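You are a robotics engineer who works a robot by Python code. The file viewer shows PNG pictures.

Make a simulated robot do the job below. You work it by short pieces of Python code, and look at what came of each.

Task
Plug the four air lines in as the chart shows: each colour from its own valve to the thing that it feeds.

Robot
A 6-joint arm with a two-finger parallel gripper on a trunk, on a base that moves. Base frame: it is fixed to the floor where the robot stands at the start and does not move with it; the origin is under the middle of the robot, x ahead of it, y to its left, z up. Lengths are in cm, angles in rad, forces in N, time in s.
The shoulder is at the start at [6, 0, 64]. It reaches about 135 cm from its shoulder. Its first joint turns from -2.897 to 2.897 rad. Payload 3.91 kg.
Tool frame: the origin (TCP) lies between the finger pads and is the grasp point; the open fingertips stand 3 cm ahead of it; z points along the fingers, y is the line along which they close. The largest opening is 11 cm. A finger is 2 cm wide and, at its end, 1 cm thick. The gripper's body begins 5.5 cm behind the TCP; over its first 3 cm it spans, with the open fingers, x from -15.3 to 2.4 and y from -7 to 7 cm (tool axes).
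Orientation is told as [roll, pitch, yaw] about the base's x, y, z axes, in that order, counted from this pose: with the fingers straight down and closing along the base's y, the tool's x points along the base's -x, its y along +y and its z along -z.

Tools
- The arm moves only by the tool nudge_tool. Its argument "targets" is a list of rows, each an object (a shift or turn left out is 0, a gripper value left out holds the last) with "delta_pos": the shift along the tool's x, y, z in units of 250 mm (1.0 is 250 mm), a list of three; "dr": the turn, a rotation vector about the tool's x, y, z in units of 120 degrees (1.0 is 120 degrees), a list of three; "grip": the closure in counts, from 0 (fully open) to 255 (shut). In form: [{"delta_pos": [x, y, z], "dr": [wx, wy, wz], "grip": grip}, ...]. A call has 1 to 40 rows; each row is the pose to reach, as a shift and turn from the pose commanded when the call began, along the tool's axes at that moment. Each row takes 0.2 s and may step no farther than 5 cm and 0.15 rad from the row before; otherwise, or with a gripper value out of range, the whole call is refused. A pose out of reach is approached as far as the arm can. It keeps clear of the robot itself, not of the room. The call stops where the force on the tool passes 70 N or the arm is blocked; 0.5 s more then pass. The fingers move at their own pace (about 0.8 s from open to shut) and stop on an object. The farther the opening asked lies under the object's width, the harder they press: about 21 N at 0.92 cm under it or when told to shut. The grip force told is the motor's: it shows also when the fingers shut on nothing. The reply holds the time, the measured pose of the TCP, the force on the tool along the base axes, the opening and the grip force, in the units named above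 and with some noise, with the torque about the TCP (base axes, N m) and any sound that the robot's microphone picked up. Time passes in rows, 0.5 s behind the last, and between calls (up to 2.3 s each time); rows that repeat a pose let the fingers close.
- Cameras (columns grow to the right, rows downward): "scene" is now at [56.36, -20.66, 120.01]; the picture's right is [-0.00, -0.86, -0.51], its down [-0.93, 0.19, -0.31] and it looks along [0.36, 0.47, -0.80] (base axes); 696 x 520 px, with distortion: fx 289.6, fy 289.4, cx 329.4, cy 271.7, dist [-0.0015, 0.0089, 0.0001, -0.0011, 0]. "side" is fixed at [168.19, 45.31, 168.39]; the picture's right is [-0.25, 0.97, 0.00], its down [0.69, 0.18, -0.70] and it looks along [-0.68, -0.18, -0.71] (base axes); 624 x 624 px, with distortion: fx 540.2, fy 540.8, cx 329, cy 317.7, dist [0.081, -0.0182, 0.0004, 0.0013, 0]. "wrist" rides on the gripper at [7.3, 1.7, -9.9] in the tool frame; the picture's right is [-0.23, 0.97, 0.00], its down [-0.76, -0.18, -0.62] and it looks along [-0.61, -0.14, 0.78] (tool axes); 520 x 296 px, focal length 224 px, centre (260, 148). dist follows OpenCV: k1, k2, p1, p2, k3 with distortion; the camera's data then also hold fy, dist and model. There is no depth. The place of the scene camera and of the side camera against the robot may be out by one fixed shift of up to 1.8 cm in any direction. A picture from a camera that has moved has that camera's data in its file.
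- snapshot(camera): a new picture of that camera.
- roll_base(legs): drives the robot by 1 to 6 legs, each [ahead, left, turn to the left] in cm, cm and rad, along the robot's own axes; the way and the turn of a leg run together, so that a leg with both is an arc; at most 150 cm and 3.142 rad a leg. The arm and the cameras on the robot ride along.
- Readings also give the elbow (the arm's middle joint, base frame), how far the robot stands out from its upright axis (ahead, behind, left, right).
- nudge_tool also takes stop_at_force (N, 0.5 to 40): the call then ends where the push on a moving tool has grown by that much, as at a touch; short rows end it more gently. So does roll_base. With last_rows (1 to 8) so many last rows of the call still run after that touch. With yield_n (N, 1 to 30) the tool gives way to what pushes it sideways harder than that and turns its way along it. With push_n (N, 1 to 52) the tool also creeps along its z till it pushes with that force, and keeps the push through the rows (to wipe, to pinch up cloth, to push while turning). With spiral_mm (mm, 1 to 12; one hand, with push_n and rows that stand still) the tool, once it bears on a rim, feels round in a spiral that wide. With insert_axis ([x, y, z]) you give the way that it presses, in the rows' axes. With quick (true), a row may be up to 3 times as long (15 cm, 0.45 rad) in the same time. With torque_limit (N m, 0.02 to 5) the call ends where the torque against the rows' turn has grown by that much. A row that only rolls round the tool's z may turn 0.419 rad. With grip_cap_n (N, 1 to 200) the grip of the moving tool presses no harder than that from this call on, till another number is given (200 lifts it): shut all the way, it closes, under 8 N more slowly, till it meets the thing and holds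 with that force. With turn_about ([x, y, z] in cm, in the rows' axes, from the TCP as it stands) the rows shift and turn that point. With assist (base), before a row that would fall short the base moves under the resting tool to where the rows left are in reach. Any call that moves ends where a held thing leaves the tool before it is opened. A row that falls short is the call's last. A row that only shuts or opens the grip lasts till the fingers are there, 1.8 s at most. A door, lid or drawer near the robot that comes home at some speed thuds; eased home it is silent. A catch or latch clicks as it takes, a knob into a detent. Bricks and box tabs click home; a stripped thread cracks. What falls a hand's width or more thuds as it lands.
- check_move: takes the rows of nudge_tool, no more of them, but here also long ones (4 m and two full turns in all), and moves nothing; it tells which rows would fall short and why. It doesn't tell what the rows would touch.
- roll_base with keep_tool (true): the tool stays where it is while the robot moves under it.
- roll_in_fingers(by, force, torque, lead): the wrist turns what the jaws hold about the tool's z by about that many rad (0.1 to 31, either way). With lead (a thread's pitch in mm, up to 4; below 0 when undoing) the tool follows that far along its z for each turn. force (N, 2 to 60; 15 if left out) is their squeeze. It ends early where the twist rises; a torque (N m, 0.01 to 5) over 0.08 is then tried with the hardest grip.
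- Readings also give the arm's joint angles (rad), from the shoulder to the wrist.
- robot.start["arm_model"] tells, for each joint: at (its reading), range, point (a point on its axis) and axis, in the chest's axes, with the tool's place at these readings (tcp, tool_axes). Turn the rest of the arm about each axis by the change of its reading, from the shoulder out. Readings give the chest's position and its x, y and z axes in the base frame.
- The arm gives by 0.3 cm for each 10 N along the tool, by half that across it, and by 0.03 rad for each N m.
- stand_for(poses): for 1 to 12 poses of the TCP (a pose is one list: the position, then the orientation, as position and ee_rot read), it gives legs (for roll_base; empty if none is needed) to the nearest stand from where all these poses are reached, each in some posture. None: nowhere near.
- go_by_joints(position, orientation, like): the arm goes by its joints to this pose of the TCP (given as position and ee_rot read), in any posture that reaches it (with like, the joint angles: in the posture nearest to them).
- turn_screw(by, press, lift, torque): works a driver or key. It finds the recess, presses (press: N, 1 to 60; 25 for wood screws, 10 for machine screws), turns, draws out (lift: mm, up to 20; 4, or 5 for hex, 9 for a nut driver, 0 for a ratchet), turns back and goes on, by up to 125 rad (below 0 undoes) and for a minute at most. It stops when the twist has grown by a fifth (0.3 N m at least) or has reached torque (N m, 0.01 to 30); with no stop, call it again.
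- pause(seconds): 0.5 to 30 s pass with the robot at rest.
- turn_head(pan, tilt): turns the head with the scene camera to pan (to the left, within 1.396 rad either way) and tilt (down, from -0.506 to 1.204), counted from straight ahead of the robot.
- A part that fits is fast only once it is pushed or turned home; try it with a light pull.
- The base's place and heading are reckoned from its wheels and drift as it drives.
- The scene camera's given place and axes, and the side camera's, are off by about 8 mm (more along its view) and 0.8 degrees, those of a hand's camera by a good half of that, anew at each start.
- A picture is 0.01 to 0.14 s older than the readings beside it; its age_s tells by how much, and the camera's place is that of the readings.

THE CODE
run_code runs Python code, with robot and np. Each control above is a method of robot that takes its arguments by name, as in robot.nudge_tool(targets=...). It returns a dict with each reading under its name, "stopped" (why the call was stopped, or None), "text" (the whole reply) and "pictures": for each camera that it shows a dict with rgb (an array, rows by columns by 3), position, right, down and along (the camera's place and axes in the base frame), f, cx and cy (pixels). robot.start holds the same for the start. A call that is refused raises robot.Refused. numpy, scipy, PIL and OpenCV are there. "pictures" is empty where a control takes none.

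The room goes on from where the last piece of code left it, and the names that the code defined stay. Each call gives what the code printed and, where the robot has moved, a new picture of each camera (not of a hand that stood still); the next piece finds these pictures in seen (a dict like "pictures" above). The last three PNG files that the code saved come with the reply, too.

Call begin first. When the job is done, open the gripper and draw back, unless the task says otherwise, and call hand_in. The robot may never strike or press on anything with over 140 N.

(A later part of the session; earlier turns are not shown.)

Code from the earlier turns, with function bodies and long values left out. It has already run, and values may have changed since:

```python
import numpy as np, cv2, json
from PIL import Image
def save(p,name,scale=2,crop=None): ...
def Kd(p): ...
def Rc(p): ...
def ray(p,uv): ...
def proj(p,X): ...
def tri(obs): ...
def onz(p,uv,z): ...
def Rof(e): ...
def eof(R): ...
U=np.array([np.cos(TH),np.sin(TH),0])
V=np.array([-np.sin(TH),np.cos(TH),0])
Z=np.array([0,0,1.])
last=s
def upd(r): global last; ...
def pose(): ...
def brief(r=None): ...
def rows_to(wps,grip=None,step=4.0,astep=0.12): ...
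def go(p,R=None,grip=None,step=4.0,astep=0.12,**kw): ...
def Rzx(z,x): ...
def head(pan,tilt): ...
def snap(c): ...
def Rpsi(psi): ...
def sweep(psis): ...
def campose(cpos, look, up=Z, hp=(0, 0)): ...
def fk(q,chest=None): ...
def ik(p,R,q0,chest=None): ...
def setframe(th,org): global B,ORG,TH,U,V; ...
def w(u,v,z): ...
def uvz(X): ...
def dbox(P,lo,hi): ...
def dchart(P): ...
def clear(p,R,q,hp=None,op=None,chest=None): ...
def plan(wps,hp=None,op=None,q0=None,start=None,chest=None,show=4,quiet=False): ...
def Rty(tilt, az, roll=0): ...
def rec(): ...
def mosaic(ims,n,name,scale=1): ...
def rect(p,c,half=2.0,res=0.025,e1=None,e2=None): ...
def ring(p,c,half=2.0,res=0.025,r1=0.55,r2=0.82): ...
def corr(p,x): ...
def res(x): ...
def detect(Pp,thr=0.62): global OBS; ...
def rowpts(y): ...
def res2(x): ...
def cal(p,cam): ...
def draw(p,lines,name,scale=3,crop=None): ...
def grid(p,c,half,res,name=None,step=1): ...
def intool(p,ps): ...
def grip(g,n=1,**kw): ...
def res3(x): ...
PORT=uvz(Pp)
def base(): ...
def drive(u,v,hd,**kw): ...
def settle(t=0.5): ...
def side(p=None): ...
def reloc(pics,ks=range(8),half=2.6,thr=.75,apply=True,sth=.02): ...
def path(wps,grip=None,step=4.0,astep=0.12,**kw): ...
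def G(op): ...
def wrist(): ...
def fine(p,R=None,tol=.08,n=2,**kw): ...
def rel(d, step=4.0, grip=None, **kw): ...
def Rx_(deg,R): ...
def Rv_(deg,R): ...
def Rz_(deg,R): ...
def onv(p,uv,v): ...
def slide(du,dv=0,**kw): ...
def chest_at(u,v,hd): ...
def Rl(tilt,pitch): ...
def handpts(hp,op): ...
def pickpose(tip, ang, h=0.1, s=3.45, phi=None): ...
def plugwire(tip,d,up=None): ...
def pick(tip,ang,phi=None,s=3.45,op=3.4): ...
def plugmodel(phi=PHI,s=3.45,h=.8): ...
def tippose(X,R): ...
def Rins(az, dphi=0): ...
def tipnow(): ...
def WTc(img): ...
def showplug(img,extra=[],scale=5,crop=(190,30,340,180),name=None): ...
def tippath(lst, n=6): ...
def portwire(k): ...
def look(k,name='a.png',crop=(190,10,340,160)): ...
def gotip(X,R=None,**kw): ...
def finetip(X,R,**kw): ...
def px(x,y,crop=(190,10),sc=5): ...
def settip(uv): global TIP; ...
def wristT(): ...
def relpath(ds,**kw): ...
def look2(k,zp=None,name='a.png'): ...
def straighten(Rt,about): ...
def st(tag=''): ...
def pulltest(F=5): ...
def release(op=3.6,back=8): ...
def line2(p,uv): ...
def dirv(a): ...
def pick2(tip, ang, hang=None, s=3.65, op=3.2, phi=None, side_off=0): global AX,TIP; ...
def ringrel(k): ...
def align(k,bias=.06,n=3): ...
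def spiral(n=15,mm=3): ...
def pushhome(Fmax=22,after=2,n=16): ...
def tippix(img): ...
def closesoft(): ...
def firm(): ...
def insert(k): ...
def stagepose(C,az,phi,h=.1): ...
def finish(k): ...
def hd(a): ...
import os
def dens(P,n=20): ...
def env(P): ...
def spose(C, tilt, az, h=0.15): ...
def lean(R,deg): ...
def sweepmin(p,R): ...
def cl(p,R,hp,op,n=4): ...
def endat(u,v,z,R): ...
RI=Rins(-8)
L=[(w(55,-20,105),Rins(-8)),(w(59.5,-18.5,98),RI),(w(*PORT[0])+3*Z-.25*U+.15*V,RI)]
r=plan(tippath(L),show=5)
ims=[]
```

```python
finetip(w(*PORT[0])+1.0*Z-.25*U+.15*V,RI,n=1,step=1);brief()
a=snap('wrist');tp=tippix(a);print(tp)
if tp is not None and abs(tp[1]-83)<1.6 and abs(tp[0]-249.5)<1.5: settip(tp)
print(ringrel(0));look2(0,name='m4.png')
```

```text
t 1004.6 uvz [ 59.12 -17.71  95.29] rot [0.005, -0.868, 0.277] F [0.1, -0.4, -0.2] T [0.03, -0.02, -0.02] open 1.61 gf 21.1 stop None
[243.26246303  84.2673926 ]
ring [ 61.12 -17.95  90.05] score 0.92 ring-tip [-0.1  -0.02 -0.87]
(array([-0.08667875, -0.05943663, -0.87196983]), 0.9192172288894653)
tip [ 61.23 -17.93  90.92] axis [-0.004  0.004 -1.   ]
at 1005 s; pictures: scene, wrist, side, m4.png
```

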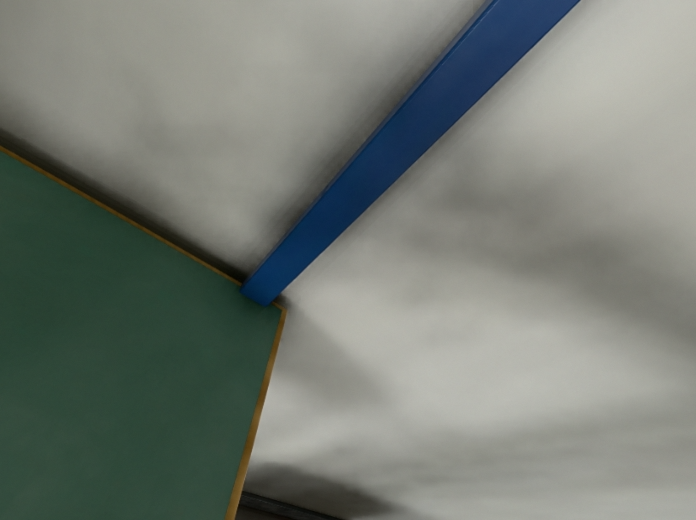

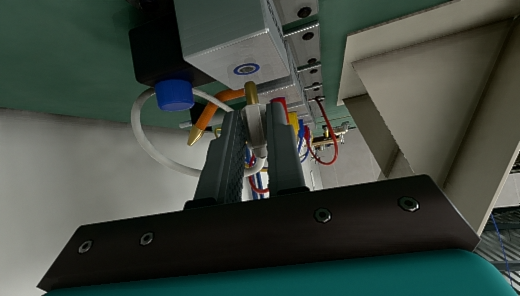

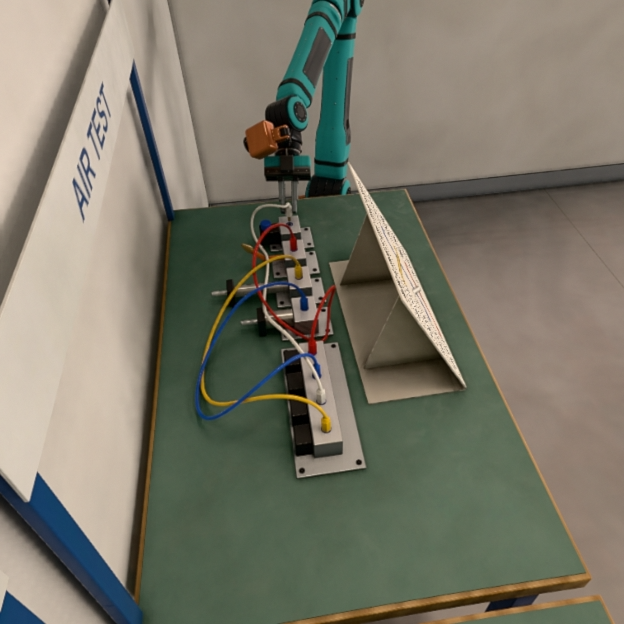

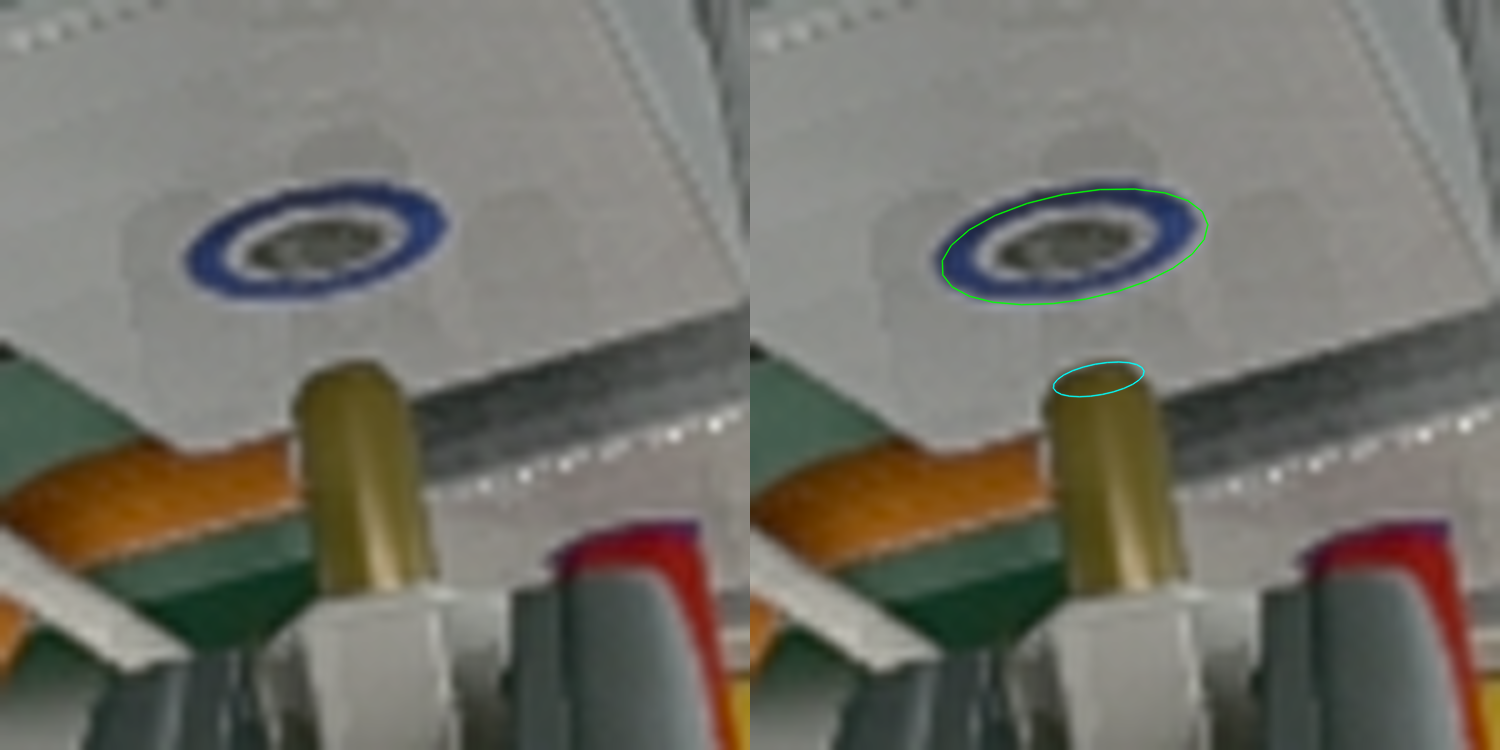

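```python
settip(np.array([249.2,83.2]))
ok=insert(0);print(ok);brief()
```

```text
tip shift [-0.04 -0.02] [1.93 0.03 4.41]
ring [ 61.12 -17.95  90.05] score 0.92 ring-tip [-0.1   0.   -0.92]
down tip [ 61.24 -18.1   89.71] ax [-0.002  0.004 -1.   ] F [ 0.3  1.1 -0.7] T [-0.01 -0.09  0.  ] op 1.61 [] stopped in row 17: the force on the tool
tip [ 61.24 -18.1   89.71] axis [-0.002  0.004 -1.   ]
spiral tip [ 61.23 -18.07  88.92] ax [ 0.043 -0.008 -0.999] F [0.1 0.7 6.3] T [ 0.03  0.12 -0.03] op 1.61 [] stopped in row 3: it sank and bears agai
['the tool went since the first touch: [-0.15, 0.0, -0.64]', 'stopped in row 3: it sank and bears again, or is held from two sides; the commanded pose is now the measured one']
straight tip [ 61.26 -18.29  88.9 ] ax [ 0.009 -0.004 -1.   ] F [-1.2 -0.   3.6] T [-0.05 -0.07  0.02] op 1.61 [] 
push tip [ 61.26 -18.27  88.9 ] ax [ 0.014 -0.006 -1.   ] F [ 0.7 -1.9  5.5] T [-0.08 -0.16 -0.09] op 1.61 [] 
push tip [ 61.27 -18.28  88.9 ] ax [ 0.017 -0.008 -1.   ] F [ 1.2 -2.8  8.1] T [-0.13 -0.22 -0.03] op 1.61 [] 
push tip [ 61.26 -18.27  88.89] ax [ 0.019 -0.006 -1.   ] F [-0.7 -0.6 12.2] T [-0.05 -0.25 -0.01] op 1.61 [] 
push tip [ 61.18 -18.11  88.73] ax [ 0.015 -0.005 -1.   ] F [-1.4  0.2 10.2] T [-0.02 -0.15  0.02] op 1.61 [] 
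push SNAP tip [ 61.21 -18.06  88.39] ax [ 0.016 -0.004 -1.   ] F [-1.4  1.9 10.2] T [ 0.02 -0.2   0.  ] op 1.61 [] 
push tip [ 61.2  -18.06  88.38] ax [ 0.018 -0.005 -1.   ] F [ 1.4 -0.1 12.7] T [-0.04 -0.27  0.  ] op 1.61 [] 
push tip [ 61.19 -18.05  88.37] ax [ 0.022 -0.006 -1.   ] F [ 3.  -0.1 18.5] T [-0.02 -0.39 -0.01] op 1.61 [] 
tip [ 61.19 -18.05  88.37] axis [ 0.022 -0.006 -1.   ]
pulled tip [ 61.18 -18.05  88.38] ax [-0.     0.001 -1.   ] F [-0.6  1.3 -5.6] T [0.05 0.12 0.01] op 1.61 [] 
eased tip [ 61.21 -18.05  88.54] ax [ 0.007 -0.002 -1.   ] F [ 0.4 -1.2  2.2] T [-0.06 -0.14 -0.07] op 1.61 [] 
True
t 1027.7 uvz [ 59.06 -17.77  92.84] rot [-0.002, -0.88, 0.277] F [1.1, -1.4, 3.0] T [0.0, -0.15, -0.07] open 1.61 gf 20.6 stop None
at 1028 s; pictures: scene, wrist, side, a.png, b.png
```

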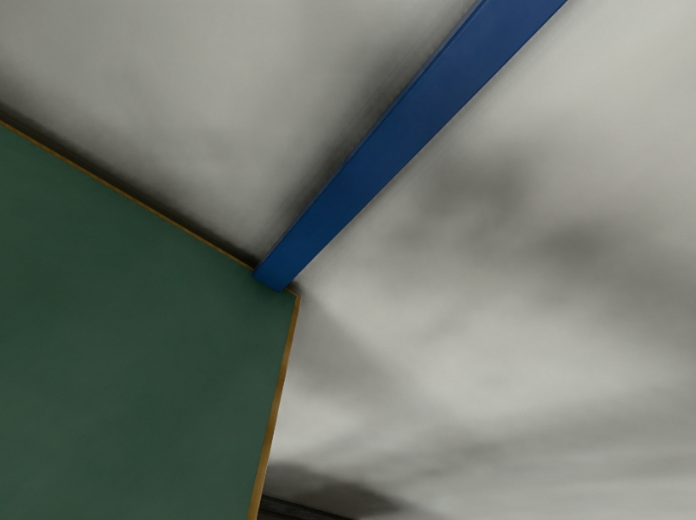

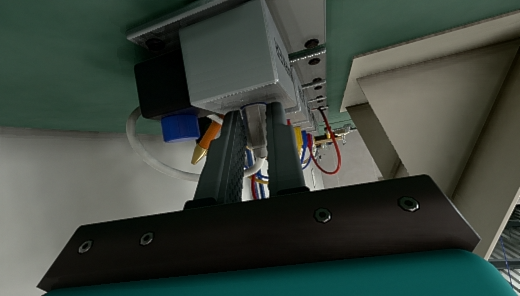

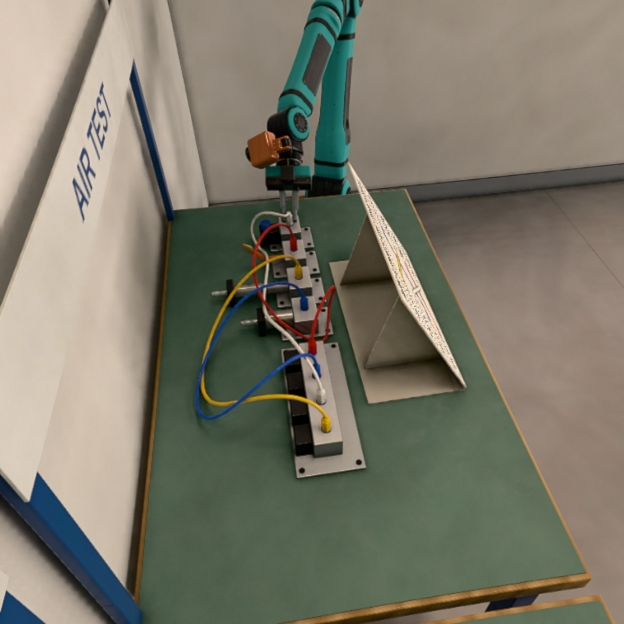

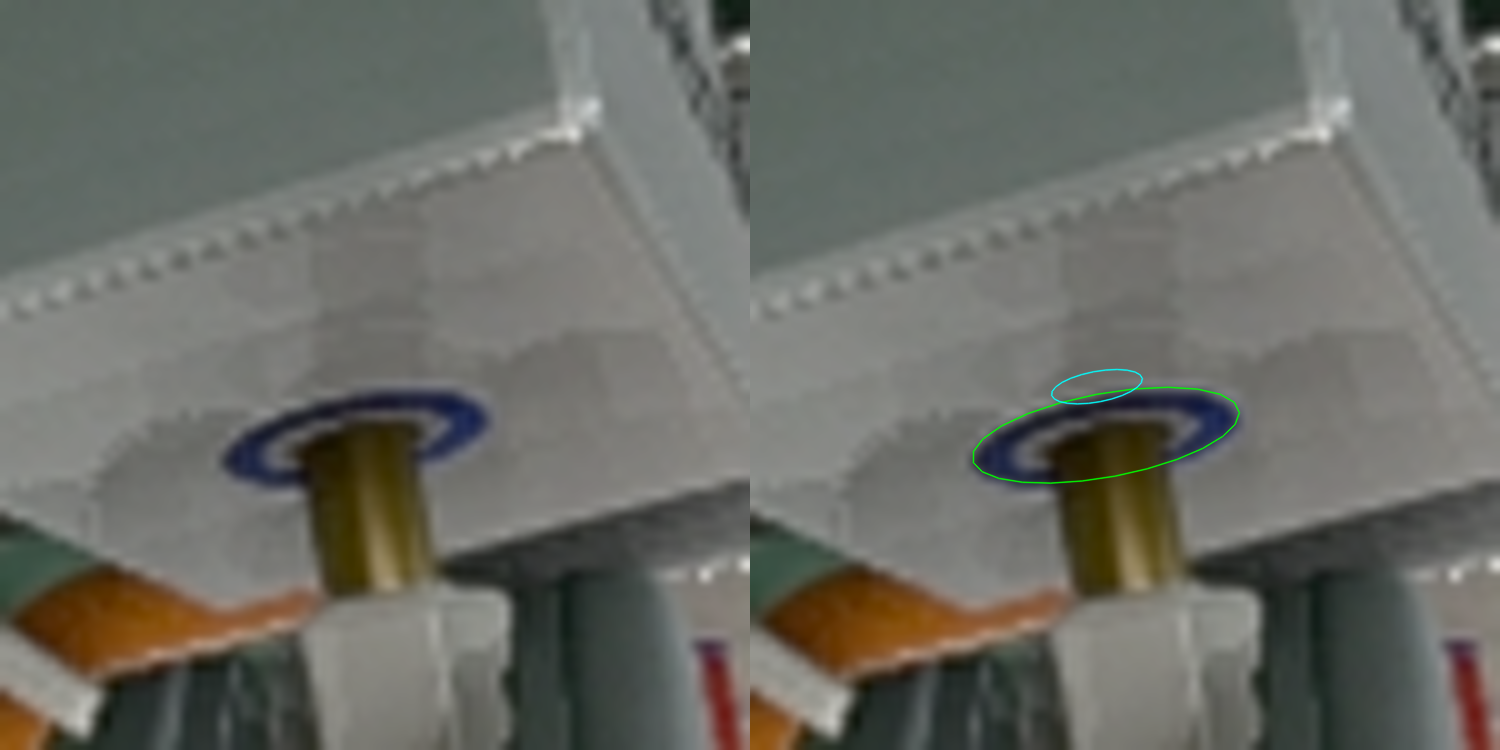

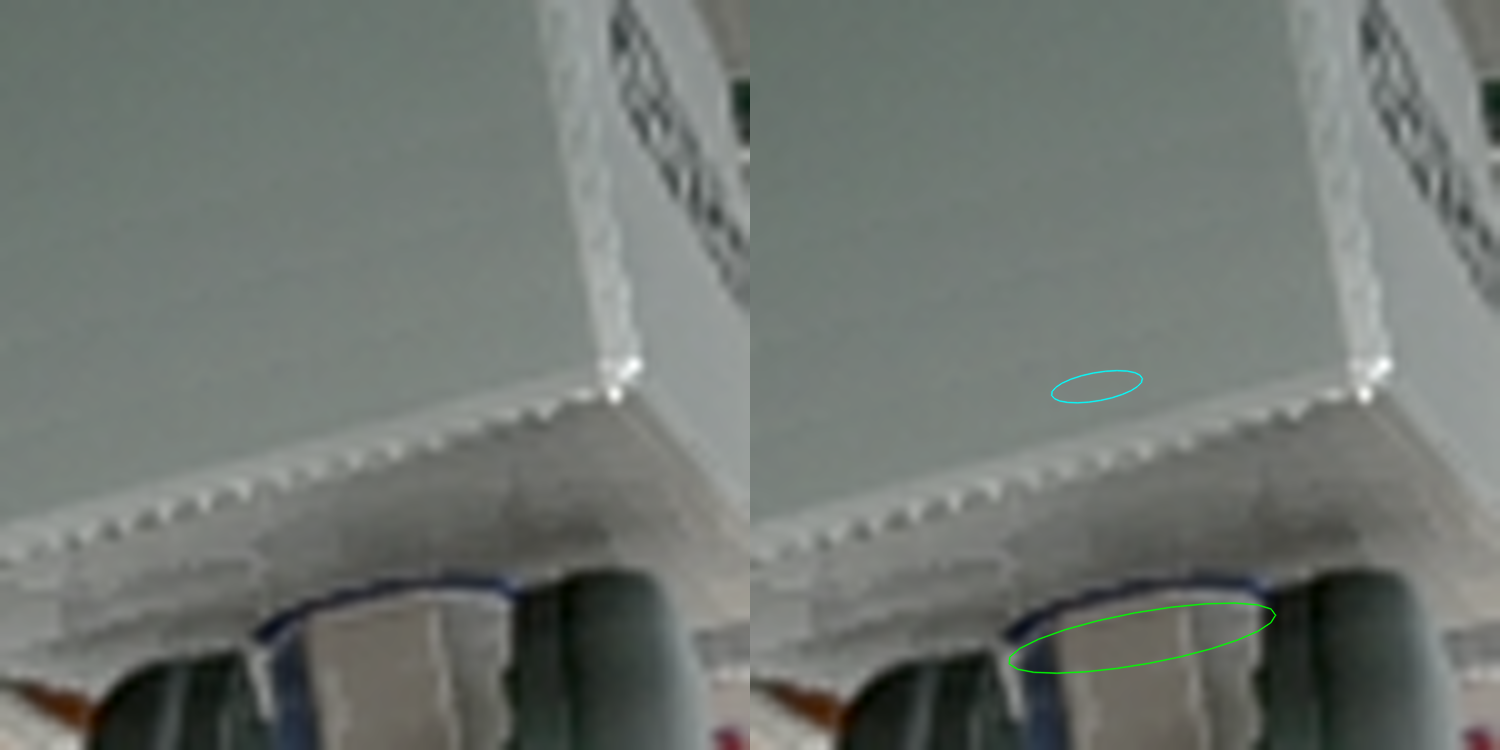

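```python
release(op=3.0,back=8)
save(snap('wrist'),'m3.png',3)
wp=[(w(52,-22,110),Rty(35,-5)),(w(66,-26,120),Rty(30,0))]
r=plan(wp,op=3,show=5)
if r['min']>3: path(wp,step=3,astep=.1);settle();brief()
print(sweepmin(*pose()))
```

```text
t 1030.1 uvz [ 52.96 -16.84  98.75] rot [-0.002, -0.88, 0.277] F [-0.4, -0.4, 0.9] T [-0.02, 0.0, -0.03] open 3.01 gf 0.1 stop None
 plan: lim 0.36 err 0.00 jump 0.10 [('head-sign', 8.9), ('fing-knob', 8.9), ('fing-cons', 9.0), ('head-post', 12.7), ('head-wall', 12.9)] q [ 0.33 -0.09  0.    1.48  0.26  1.29 -0.52]
t 1033.3 uvz [ 66.11 -26.19 119.92] rot [0.001, -0.523, 0.416] F [0.0, 0.4, -0.5] T [-0.02, 0.03, 0.04] open 3.01 gf 0.1 stop None
[('head-sign', 8.7), ('head-wall', 12.7), ('body-sign', 12.8), ('fore-sign', 14.3), ('body-wall', 16.8)]
at 1033 s; pictures: scene, wrist, side, m3.png
```

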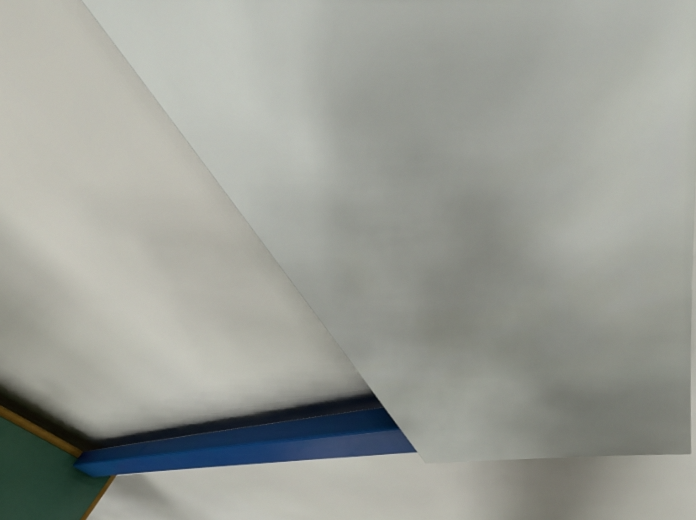

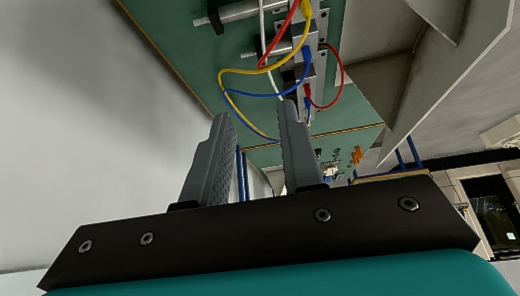

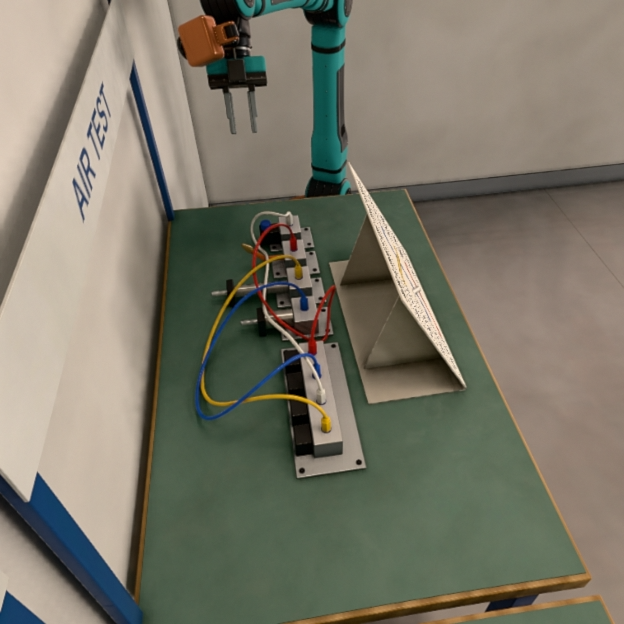

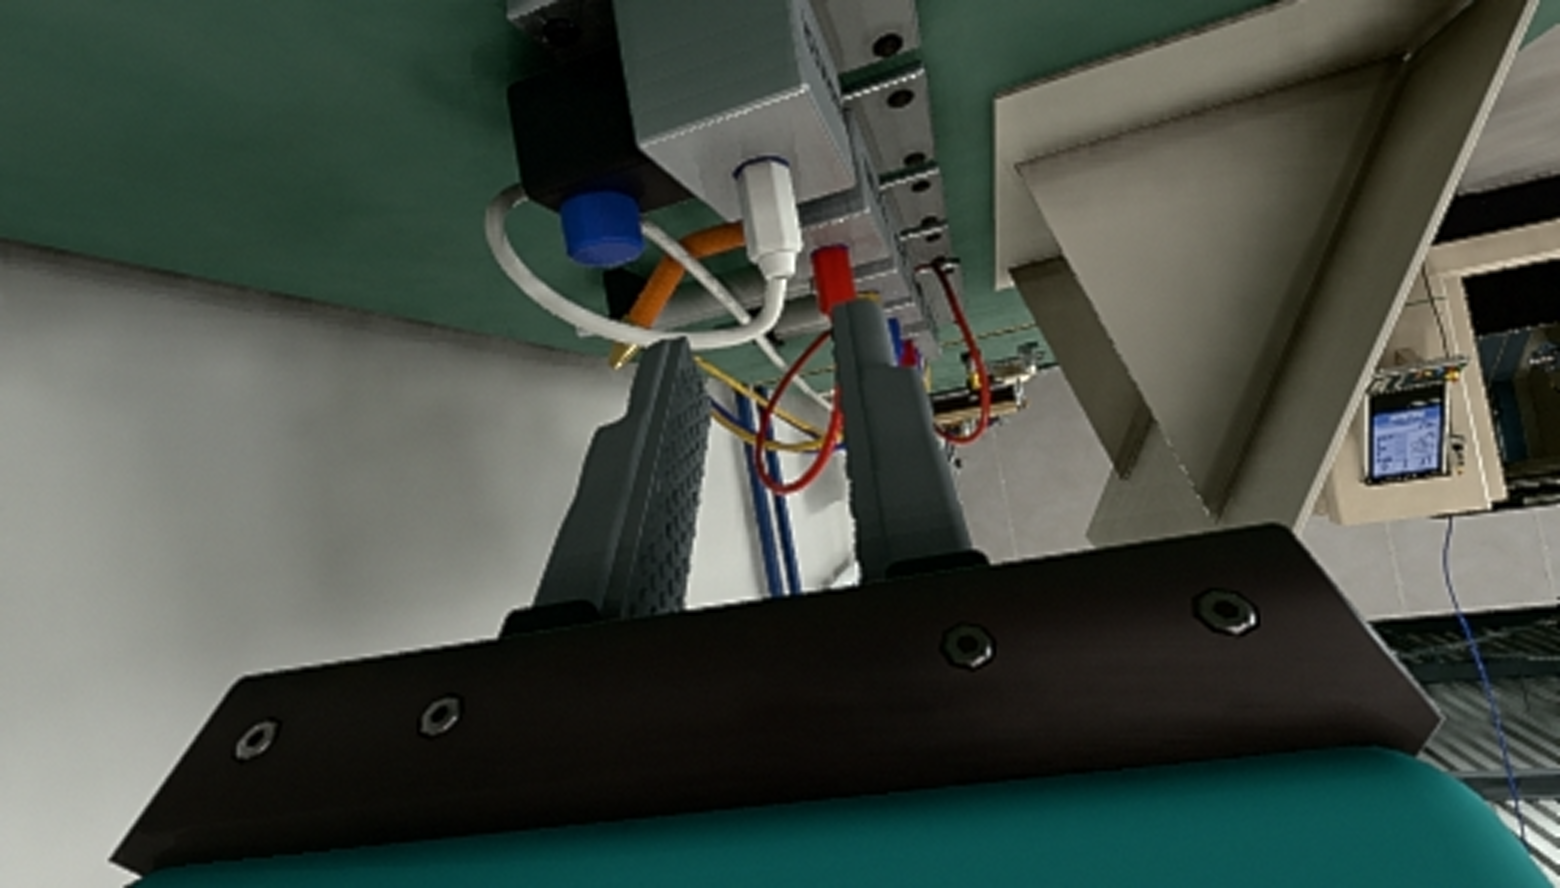

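```python
head(0,0.0)
Pi,Ri=w(93,-30,113),Rty(38,22)
r=plan([(w(80,-28,118),Rty(35,10)),(Pi,Ri)],op=3,show=6)
if r['min']>4 and r['err']<.2:
    path([(w(80,-28,118),Rty(35,10)),(Pi,Ri)],step=3,astep=.1);settle();brief()
    sc=cal(snap('scene'),'scene');uv=proj(sc,[w(*PORT[k]) for k in range(4,8)]);print(uv.round())
    c=uv.mean(0).astype(int);save(sc,'m3.png',5,(max(0,c[0]-110),max(0,c[1]-110),c[0]+110,c[1]+100))
    wr=wrist();uv=proj(wr,[w(*PORT[k]) for k in range(4,8)]);print(uv.round())
```

```text
plan: lim 0.73 err 0.00 jump 0.05 [('fore-sign', 5.8), ('body-sign', 6.3), ('fing-vhoses', 7.9), ('fore-wall', 9.8), ('fing-blueG', 10.1), ('body-wall', 10.3)] q [ 0.27  0.36  0.    1.09  0.5   1.25 -0.88]
t 1038.8 uvz [ 93.13 -29.51 113.18] rot [0.001, -0.659, 0.8] F [0.2, 0.2, -0.2] T [0.0, 0.0, 0.0] open 3.01 gf 0.0 stop None
[[265. 421.]
 [292. 365.]
 [314. 320.]
 [332. 283.]]
[[299.  -1.]
 [286.  31.]
 [276.  55.]
 [269.  74.]]
at 1039 s; pictures: scene, wrist, side, m3.png
```

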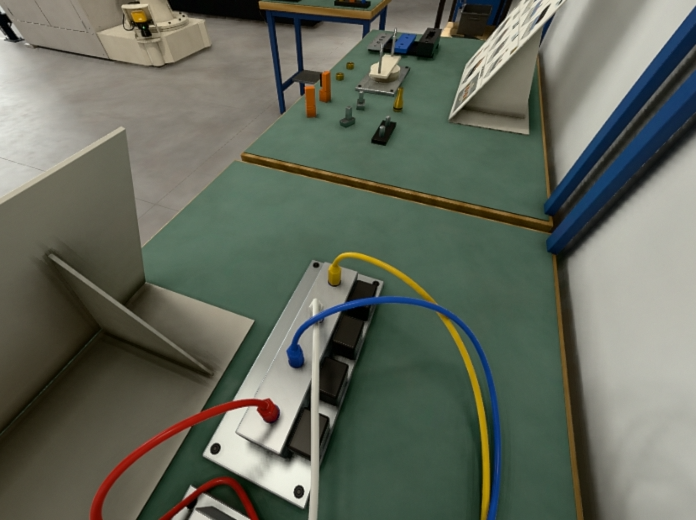

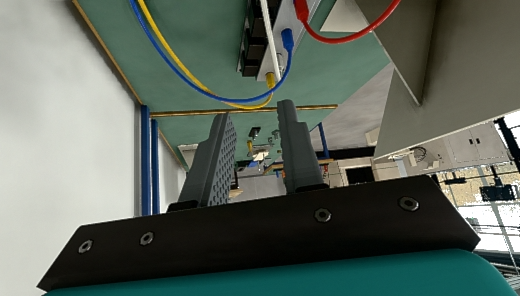

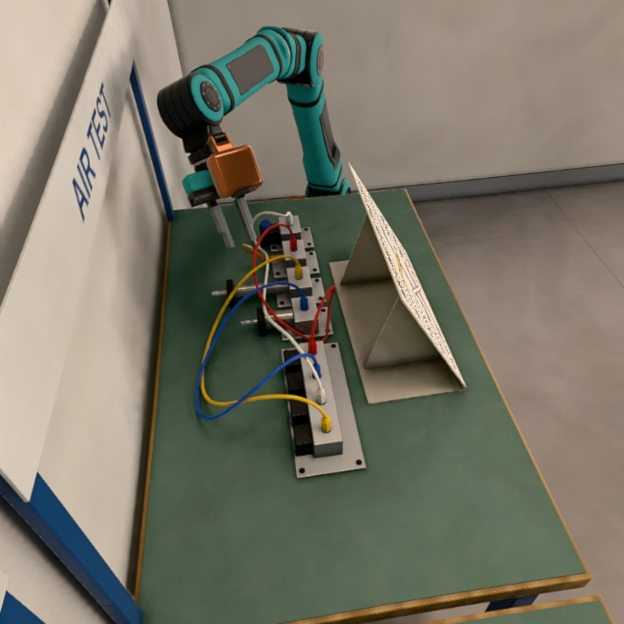

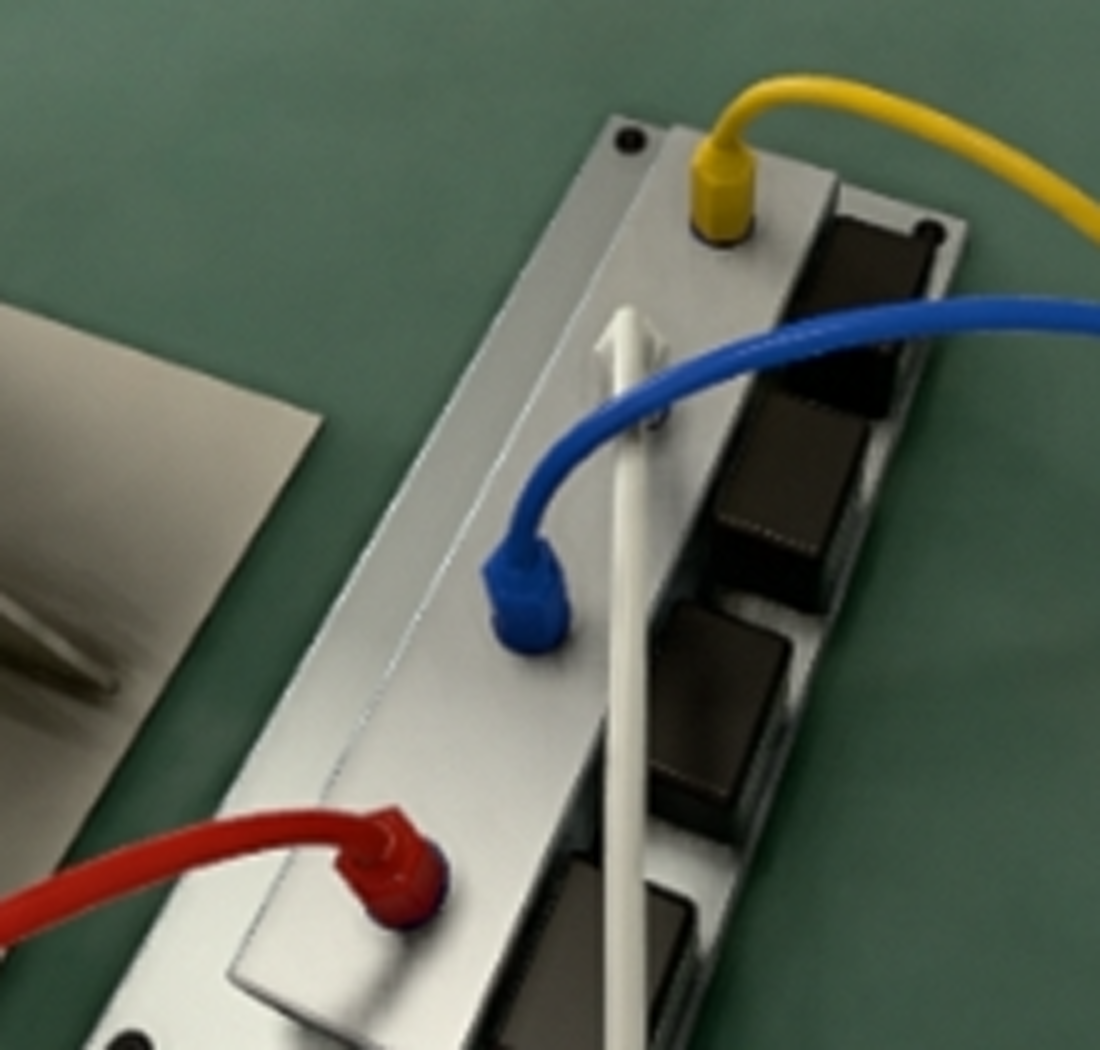

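```python
wp=[(w(78,-27,120),Rty(35,10)),(w(55,-22,120),Rty(28,0)),(w(42,-18,120),Rty(25,0))]
r=plan(wp,op=11,show=5)
if r['min']>4:
    path(wp[:1],step=3,astep=.1);path(wp[1:],step=3,astep=.1);grip(0,2);robot.pause(seconds=3);settle();brief()
fin=snap('side')['rgb'];scn=snap('scene')
fs=sorted(f for f in os.listdir('pics') if f.endswith('_side.png'))
old=np.array(Image.open('pics/808_side.png').convert('RGB'))
mosaic([old[335:445,290:350],fin[335:445,290:350]],2,'m3.png',9)
st0=robot.start['pictures']['side']['rgb']
mosaic([st0[150:490,160:490],fin[150:490,160:490]],2,'m4.png',2.8)
save(scn,'m5.png',2)
```

```text
plan: lim 0.51 err 0.00 jump 0.05 [('fore-sign', 7.1), ('body-sign', 7.6), ('fing-vhoses', 9.7), ('fore-wall', 11.1), ('fing-sign', 11.2)] q [ 0.47 -0.47  0.    1.76  0.26  1.5  -0.62]
t 1048.7 uvz [ 42.09 -17.96 119.76] rot [0.0, -0.436, 0.419] F [-0.4, -0.2, 0.7] T [0.01, -0.05, 0.02] open 10.97 gf 0.1 stop None
at 1049 s; pictures: scene, wrist, side, m3.png, m4.png, m5.png
```

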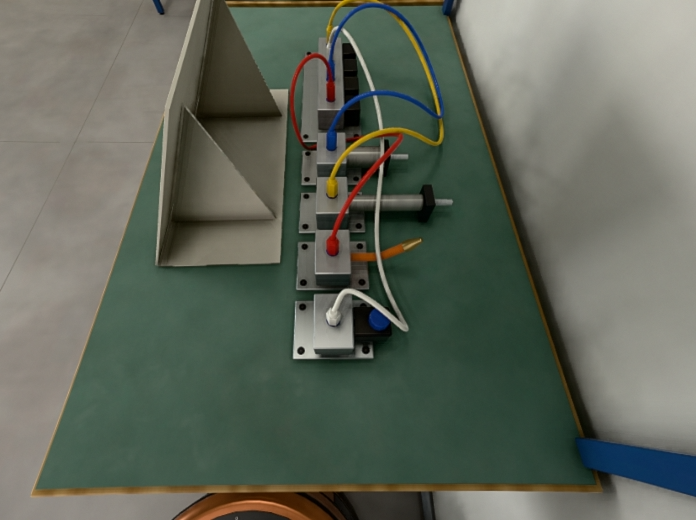

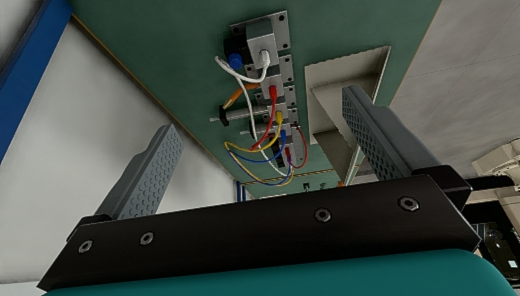

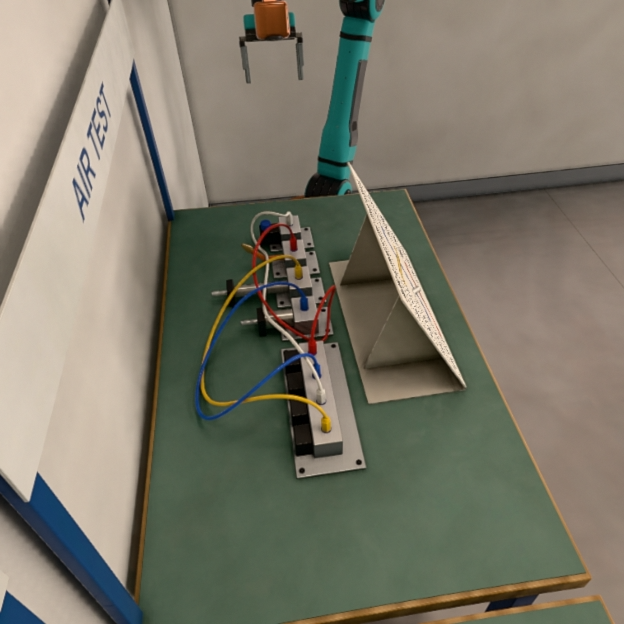

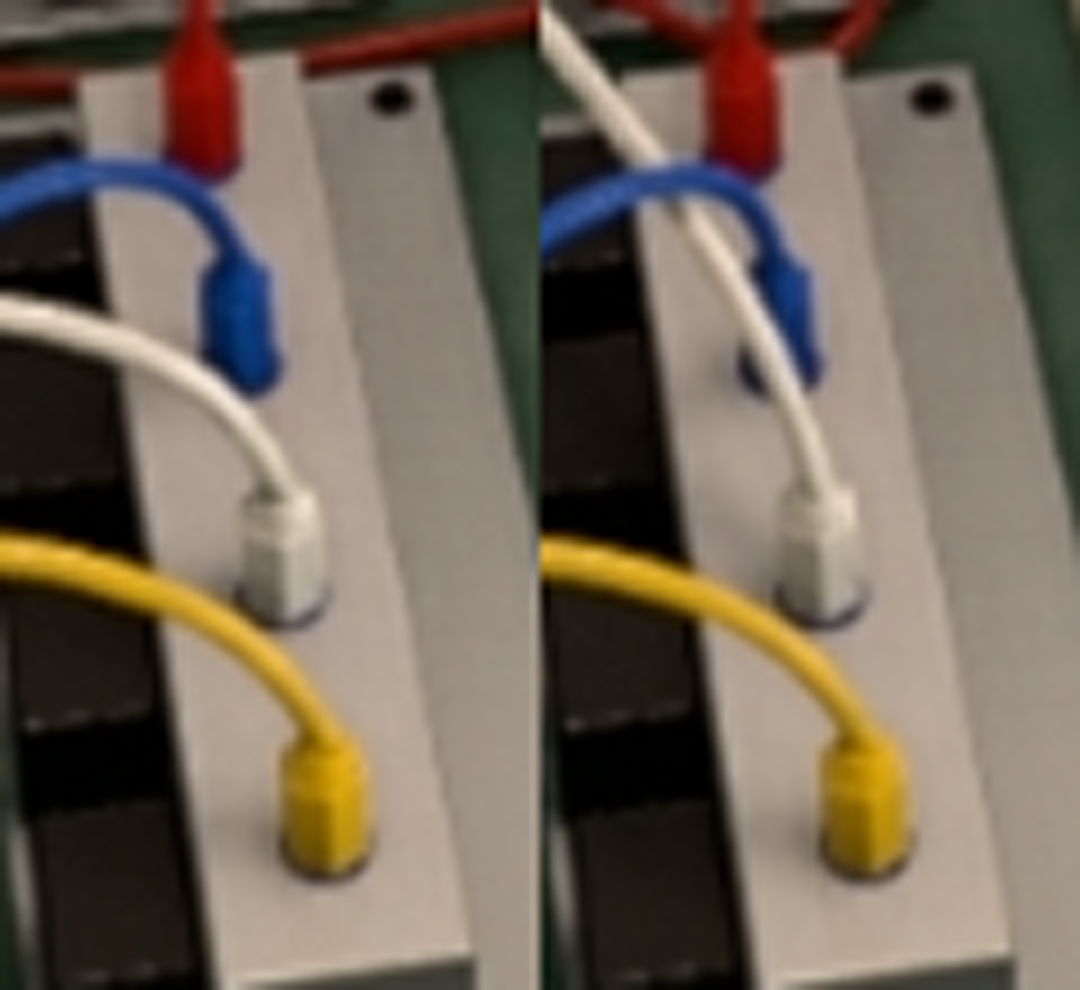

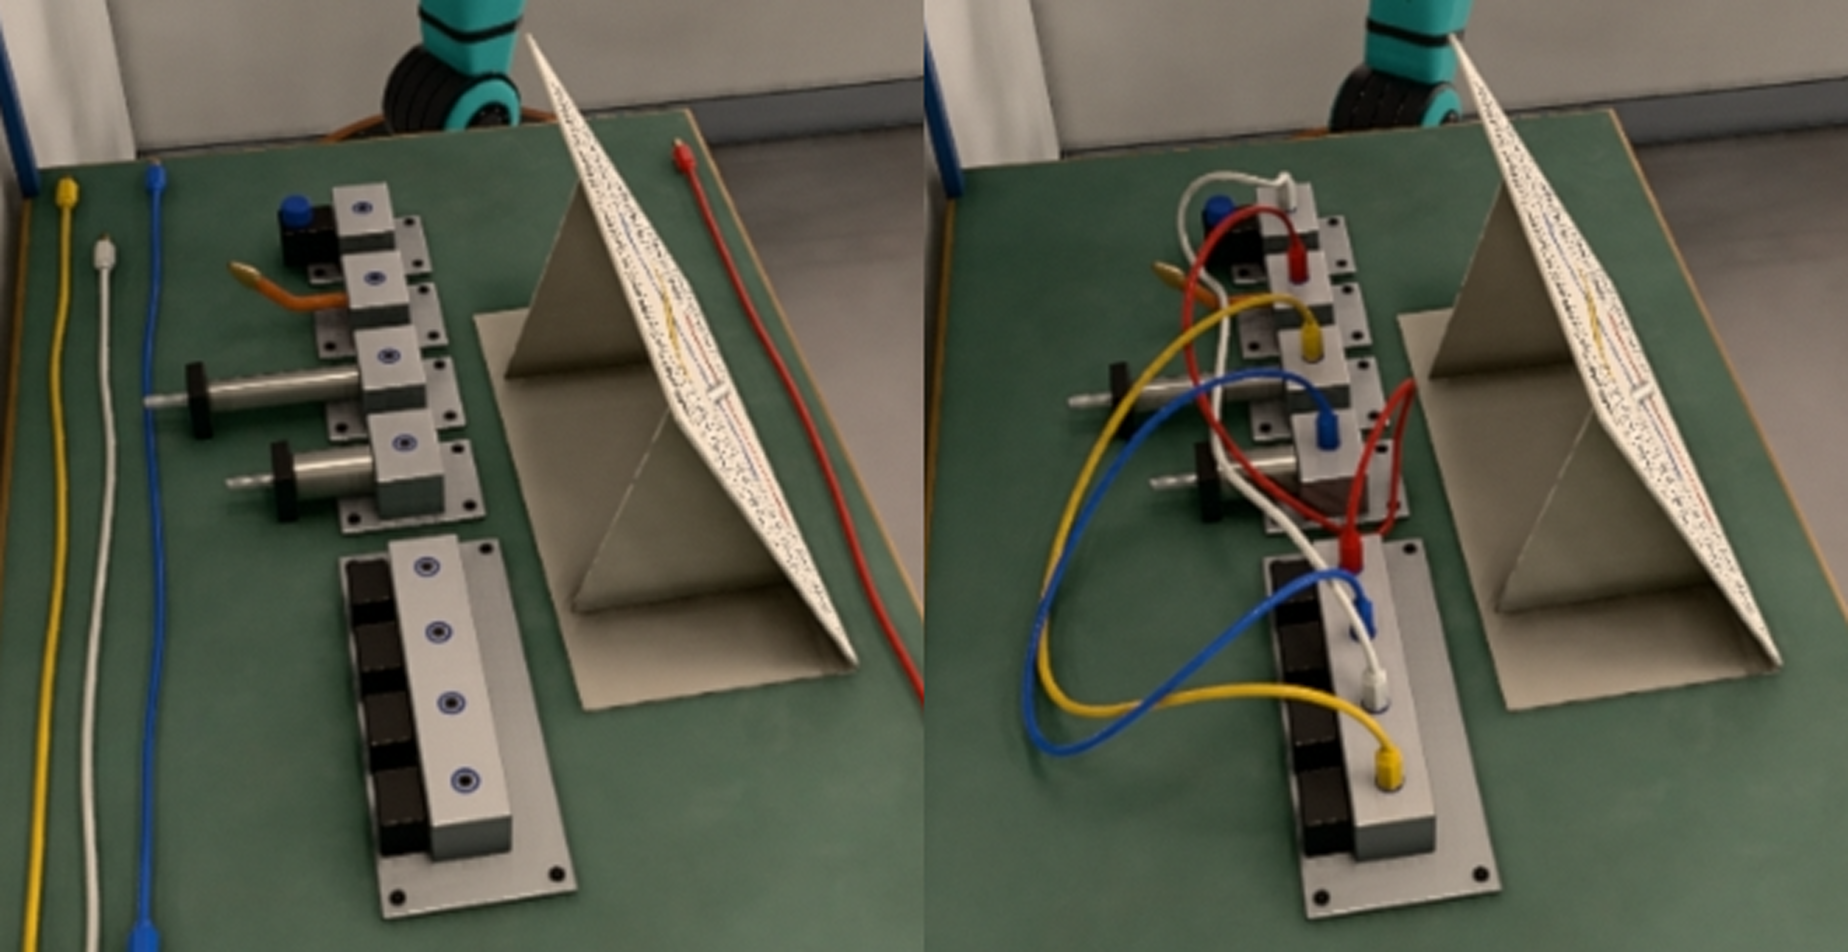

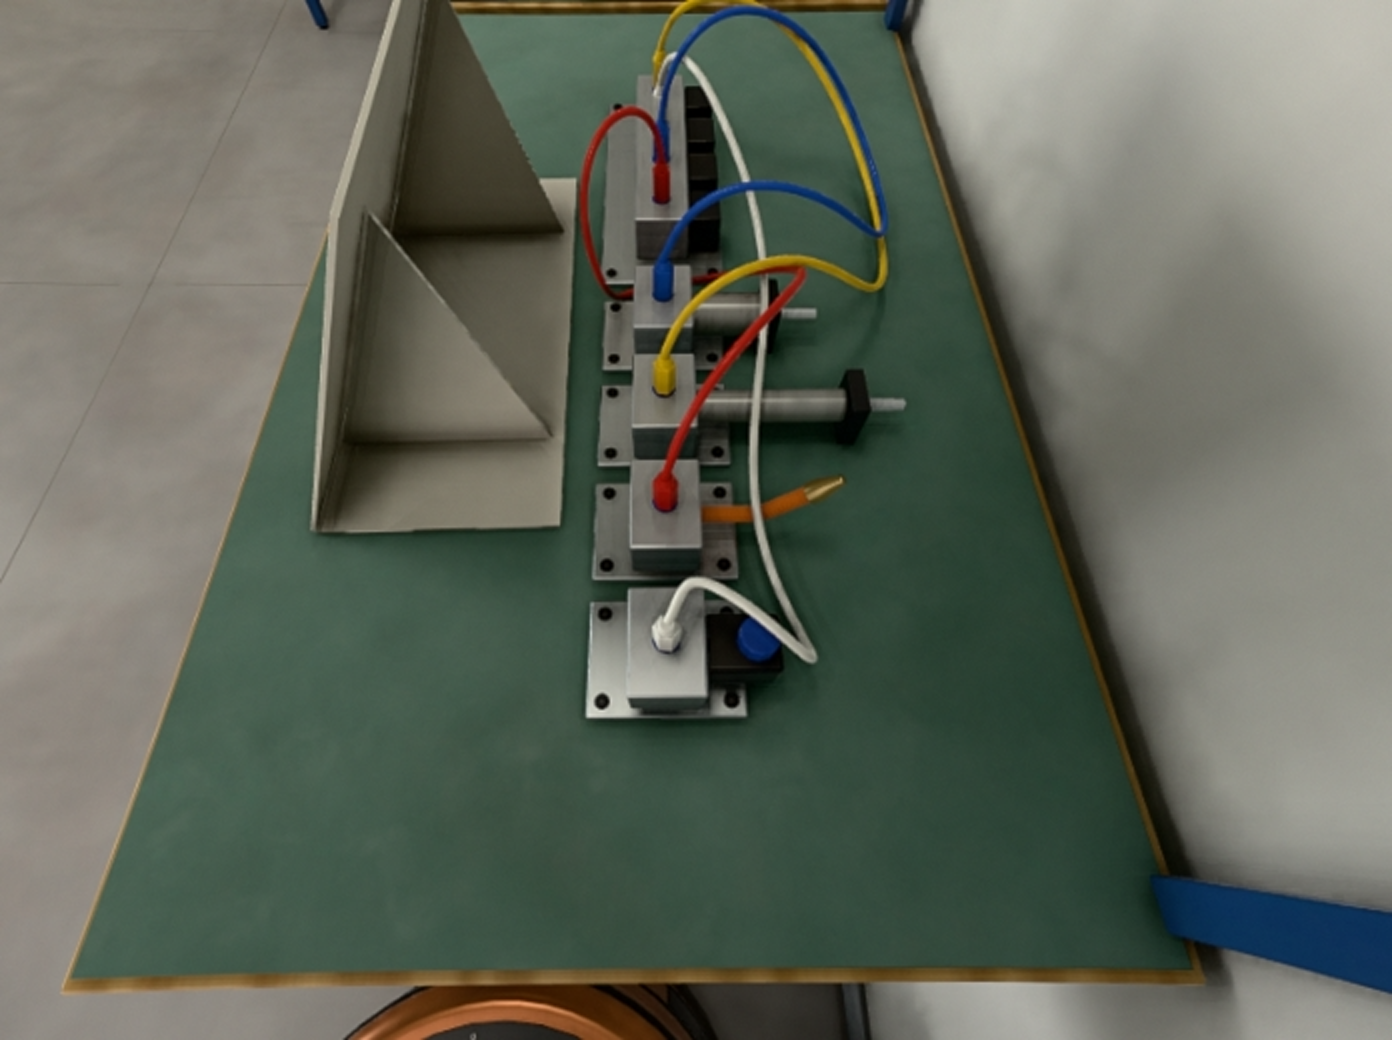

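Request:
hand_in()

```text
Handed in.
```

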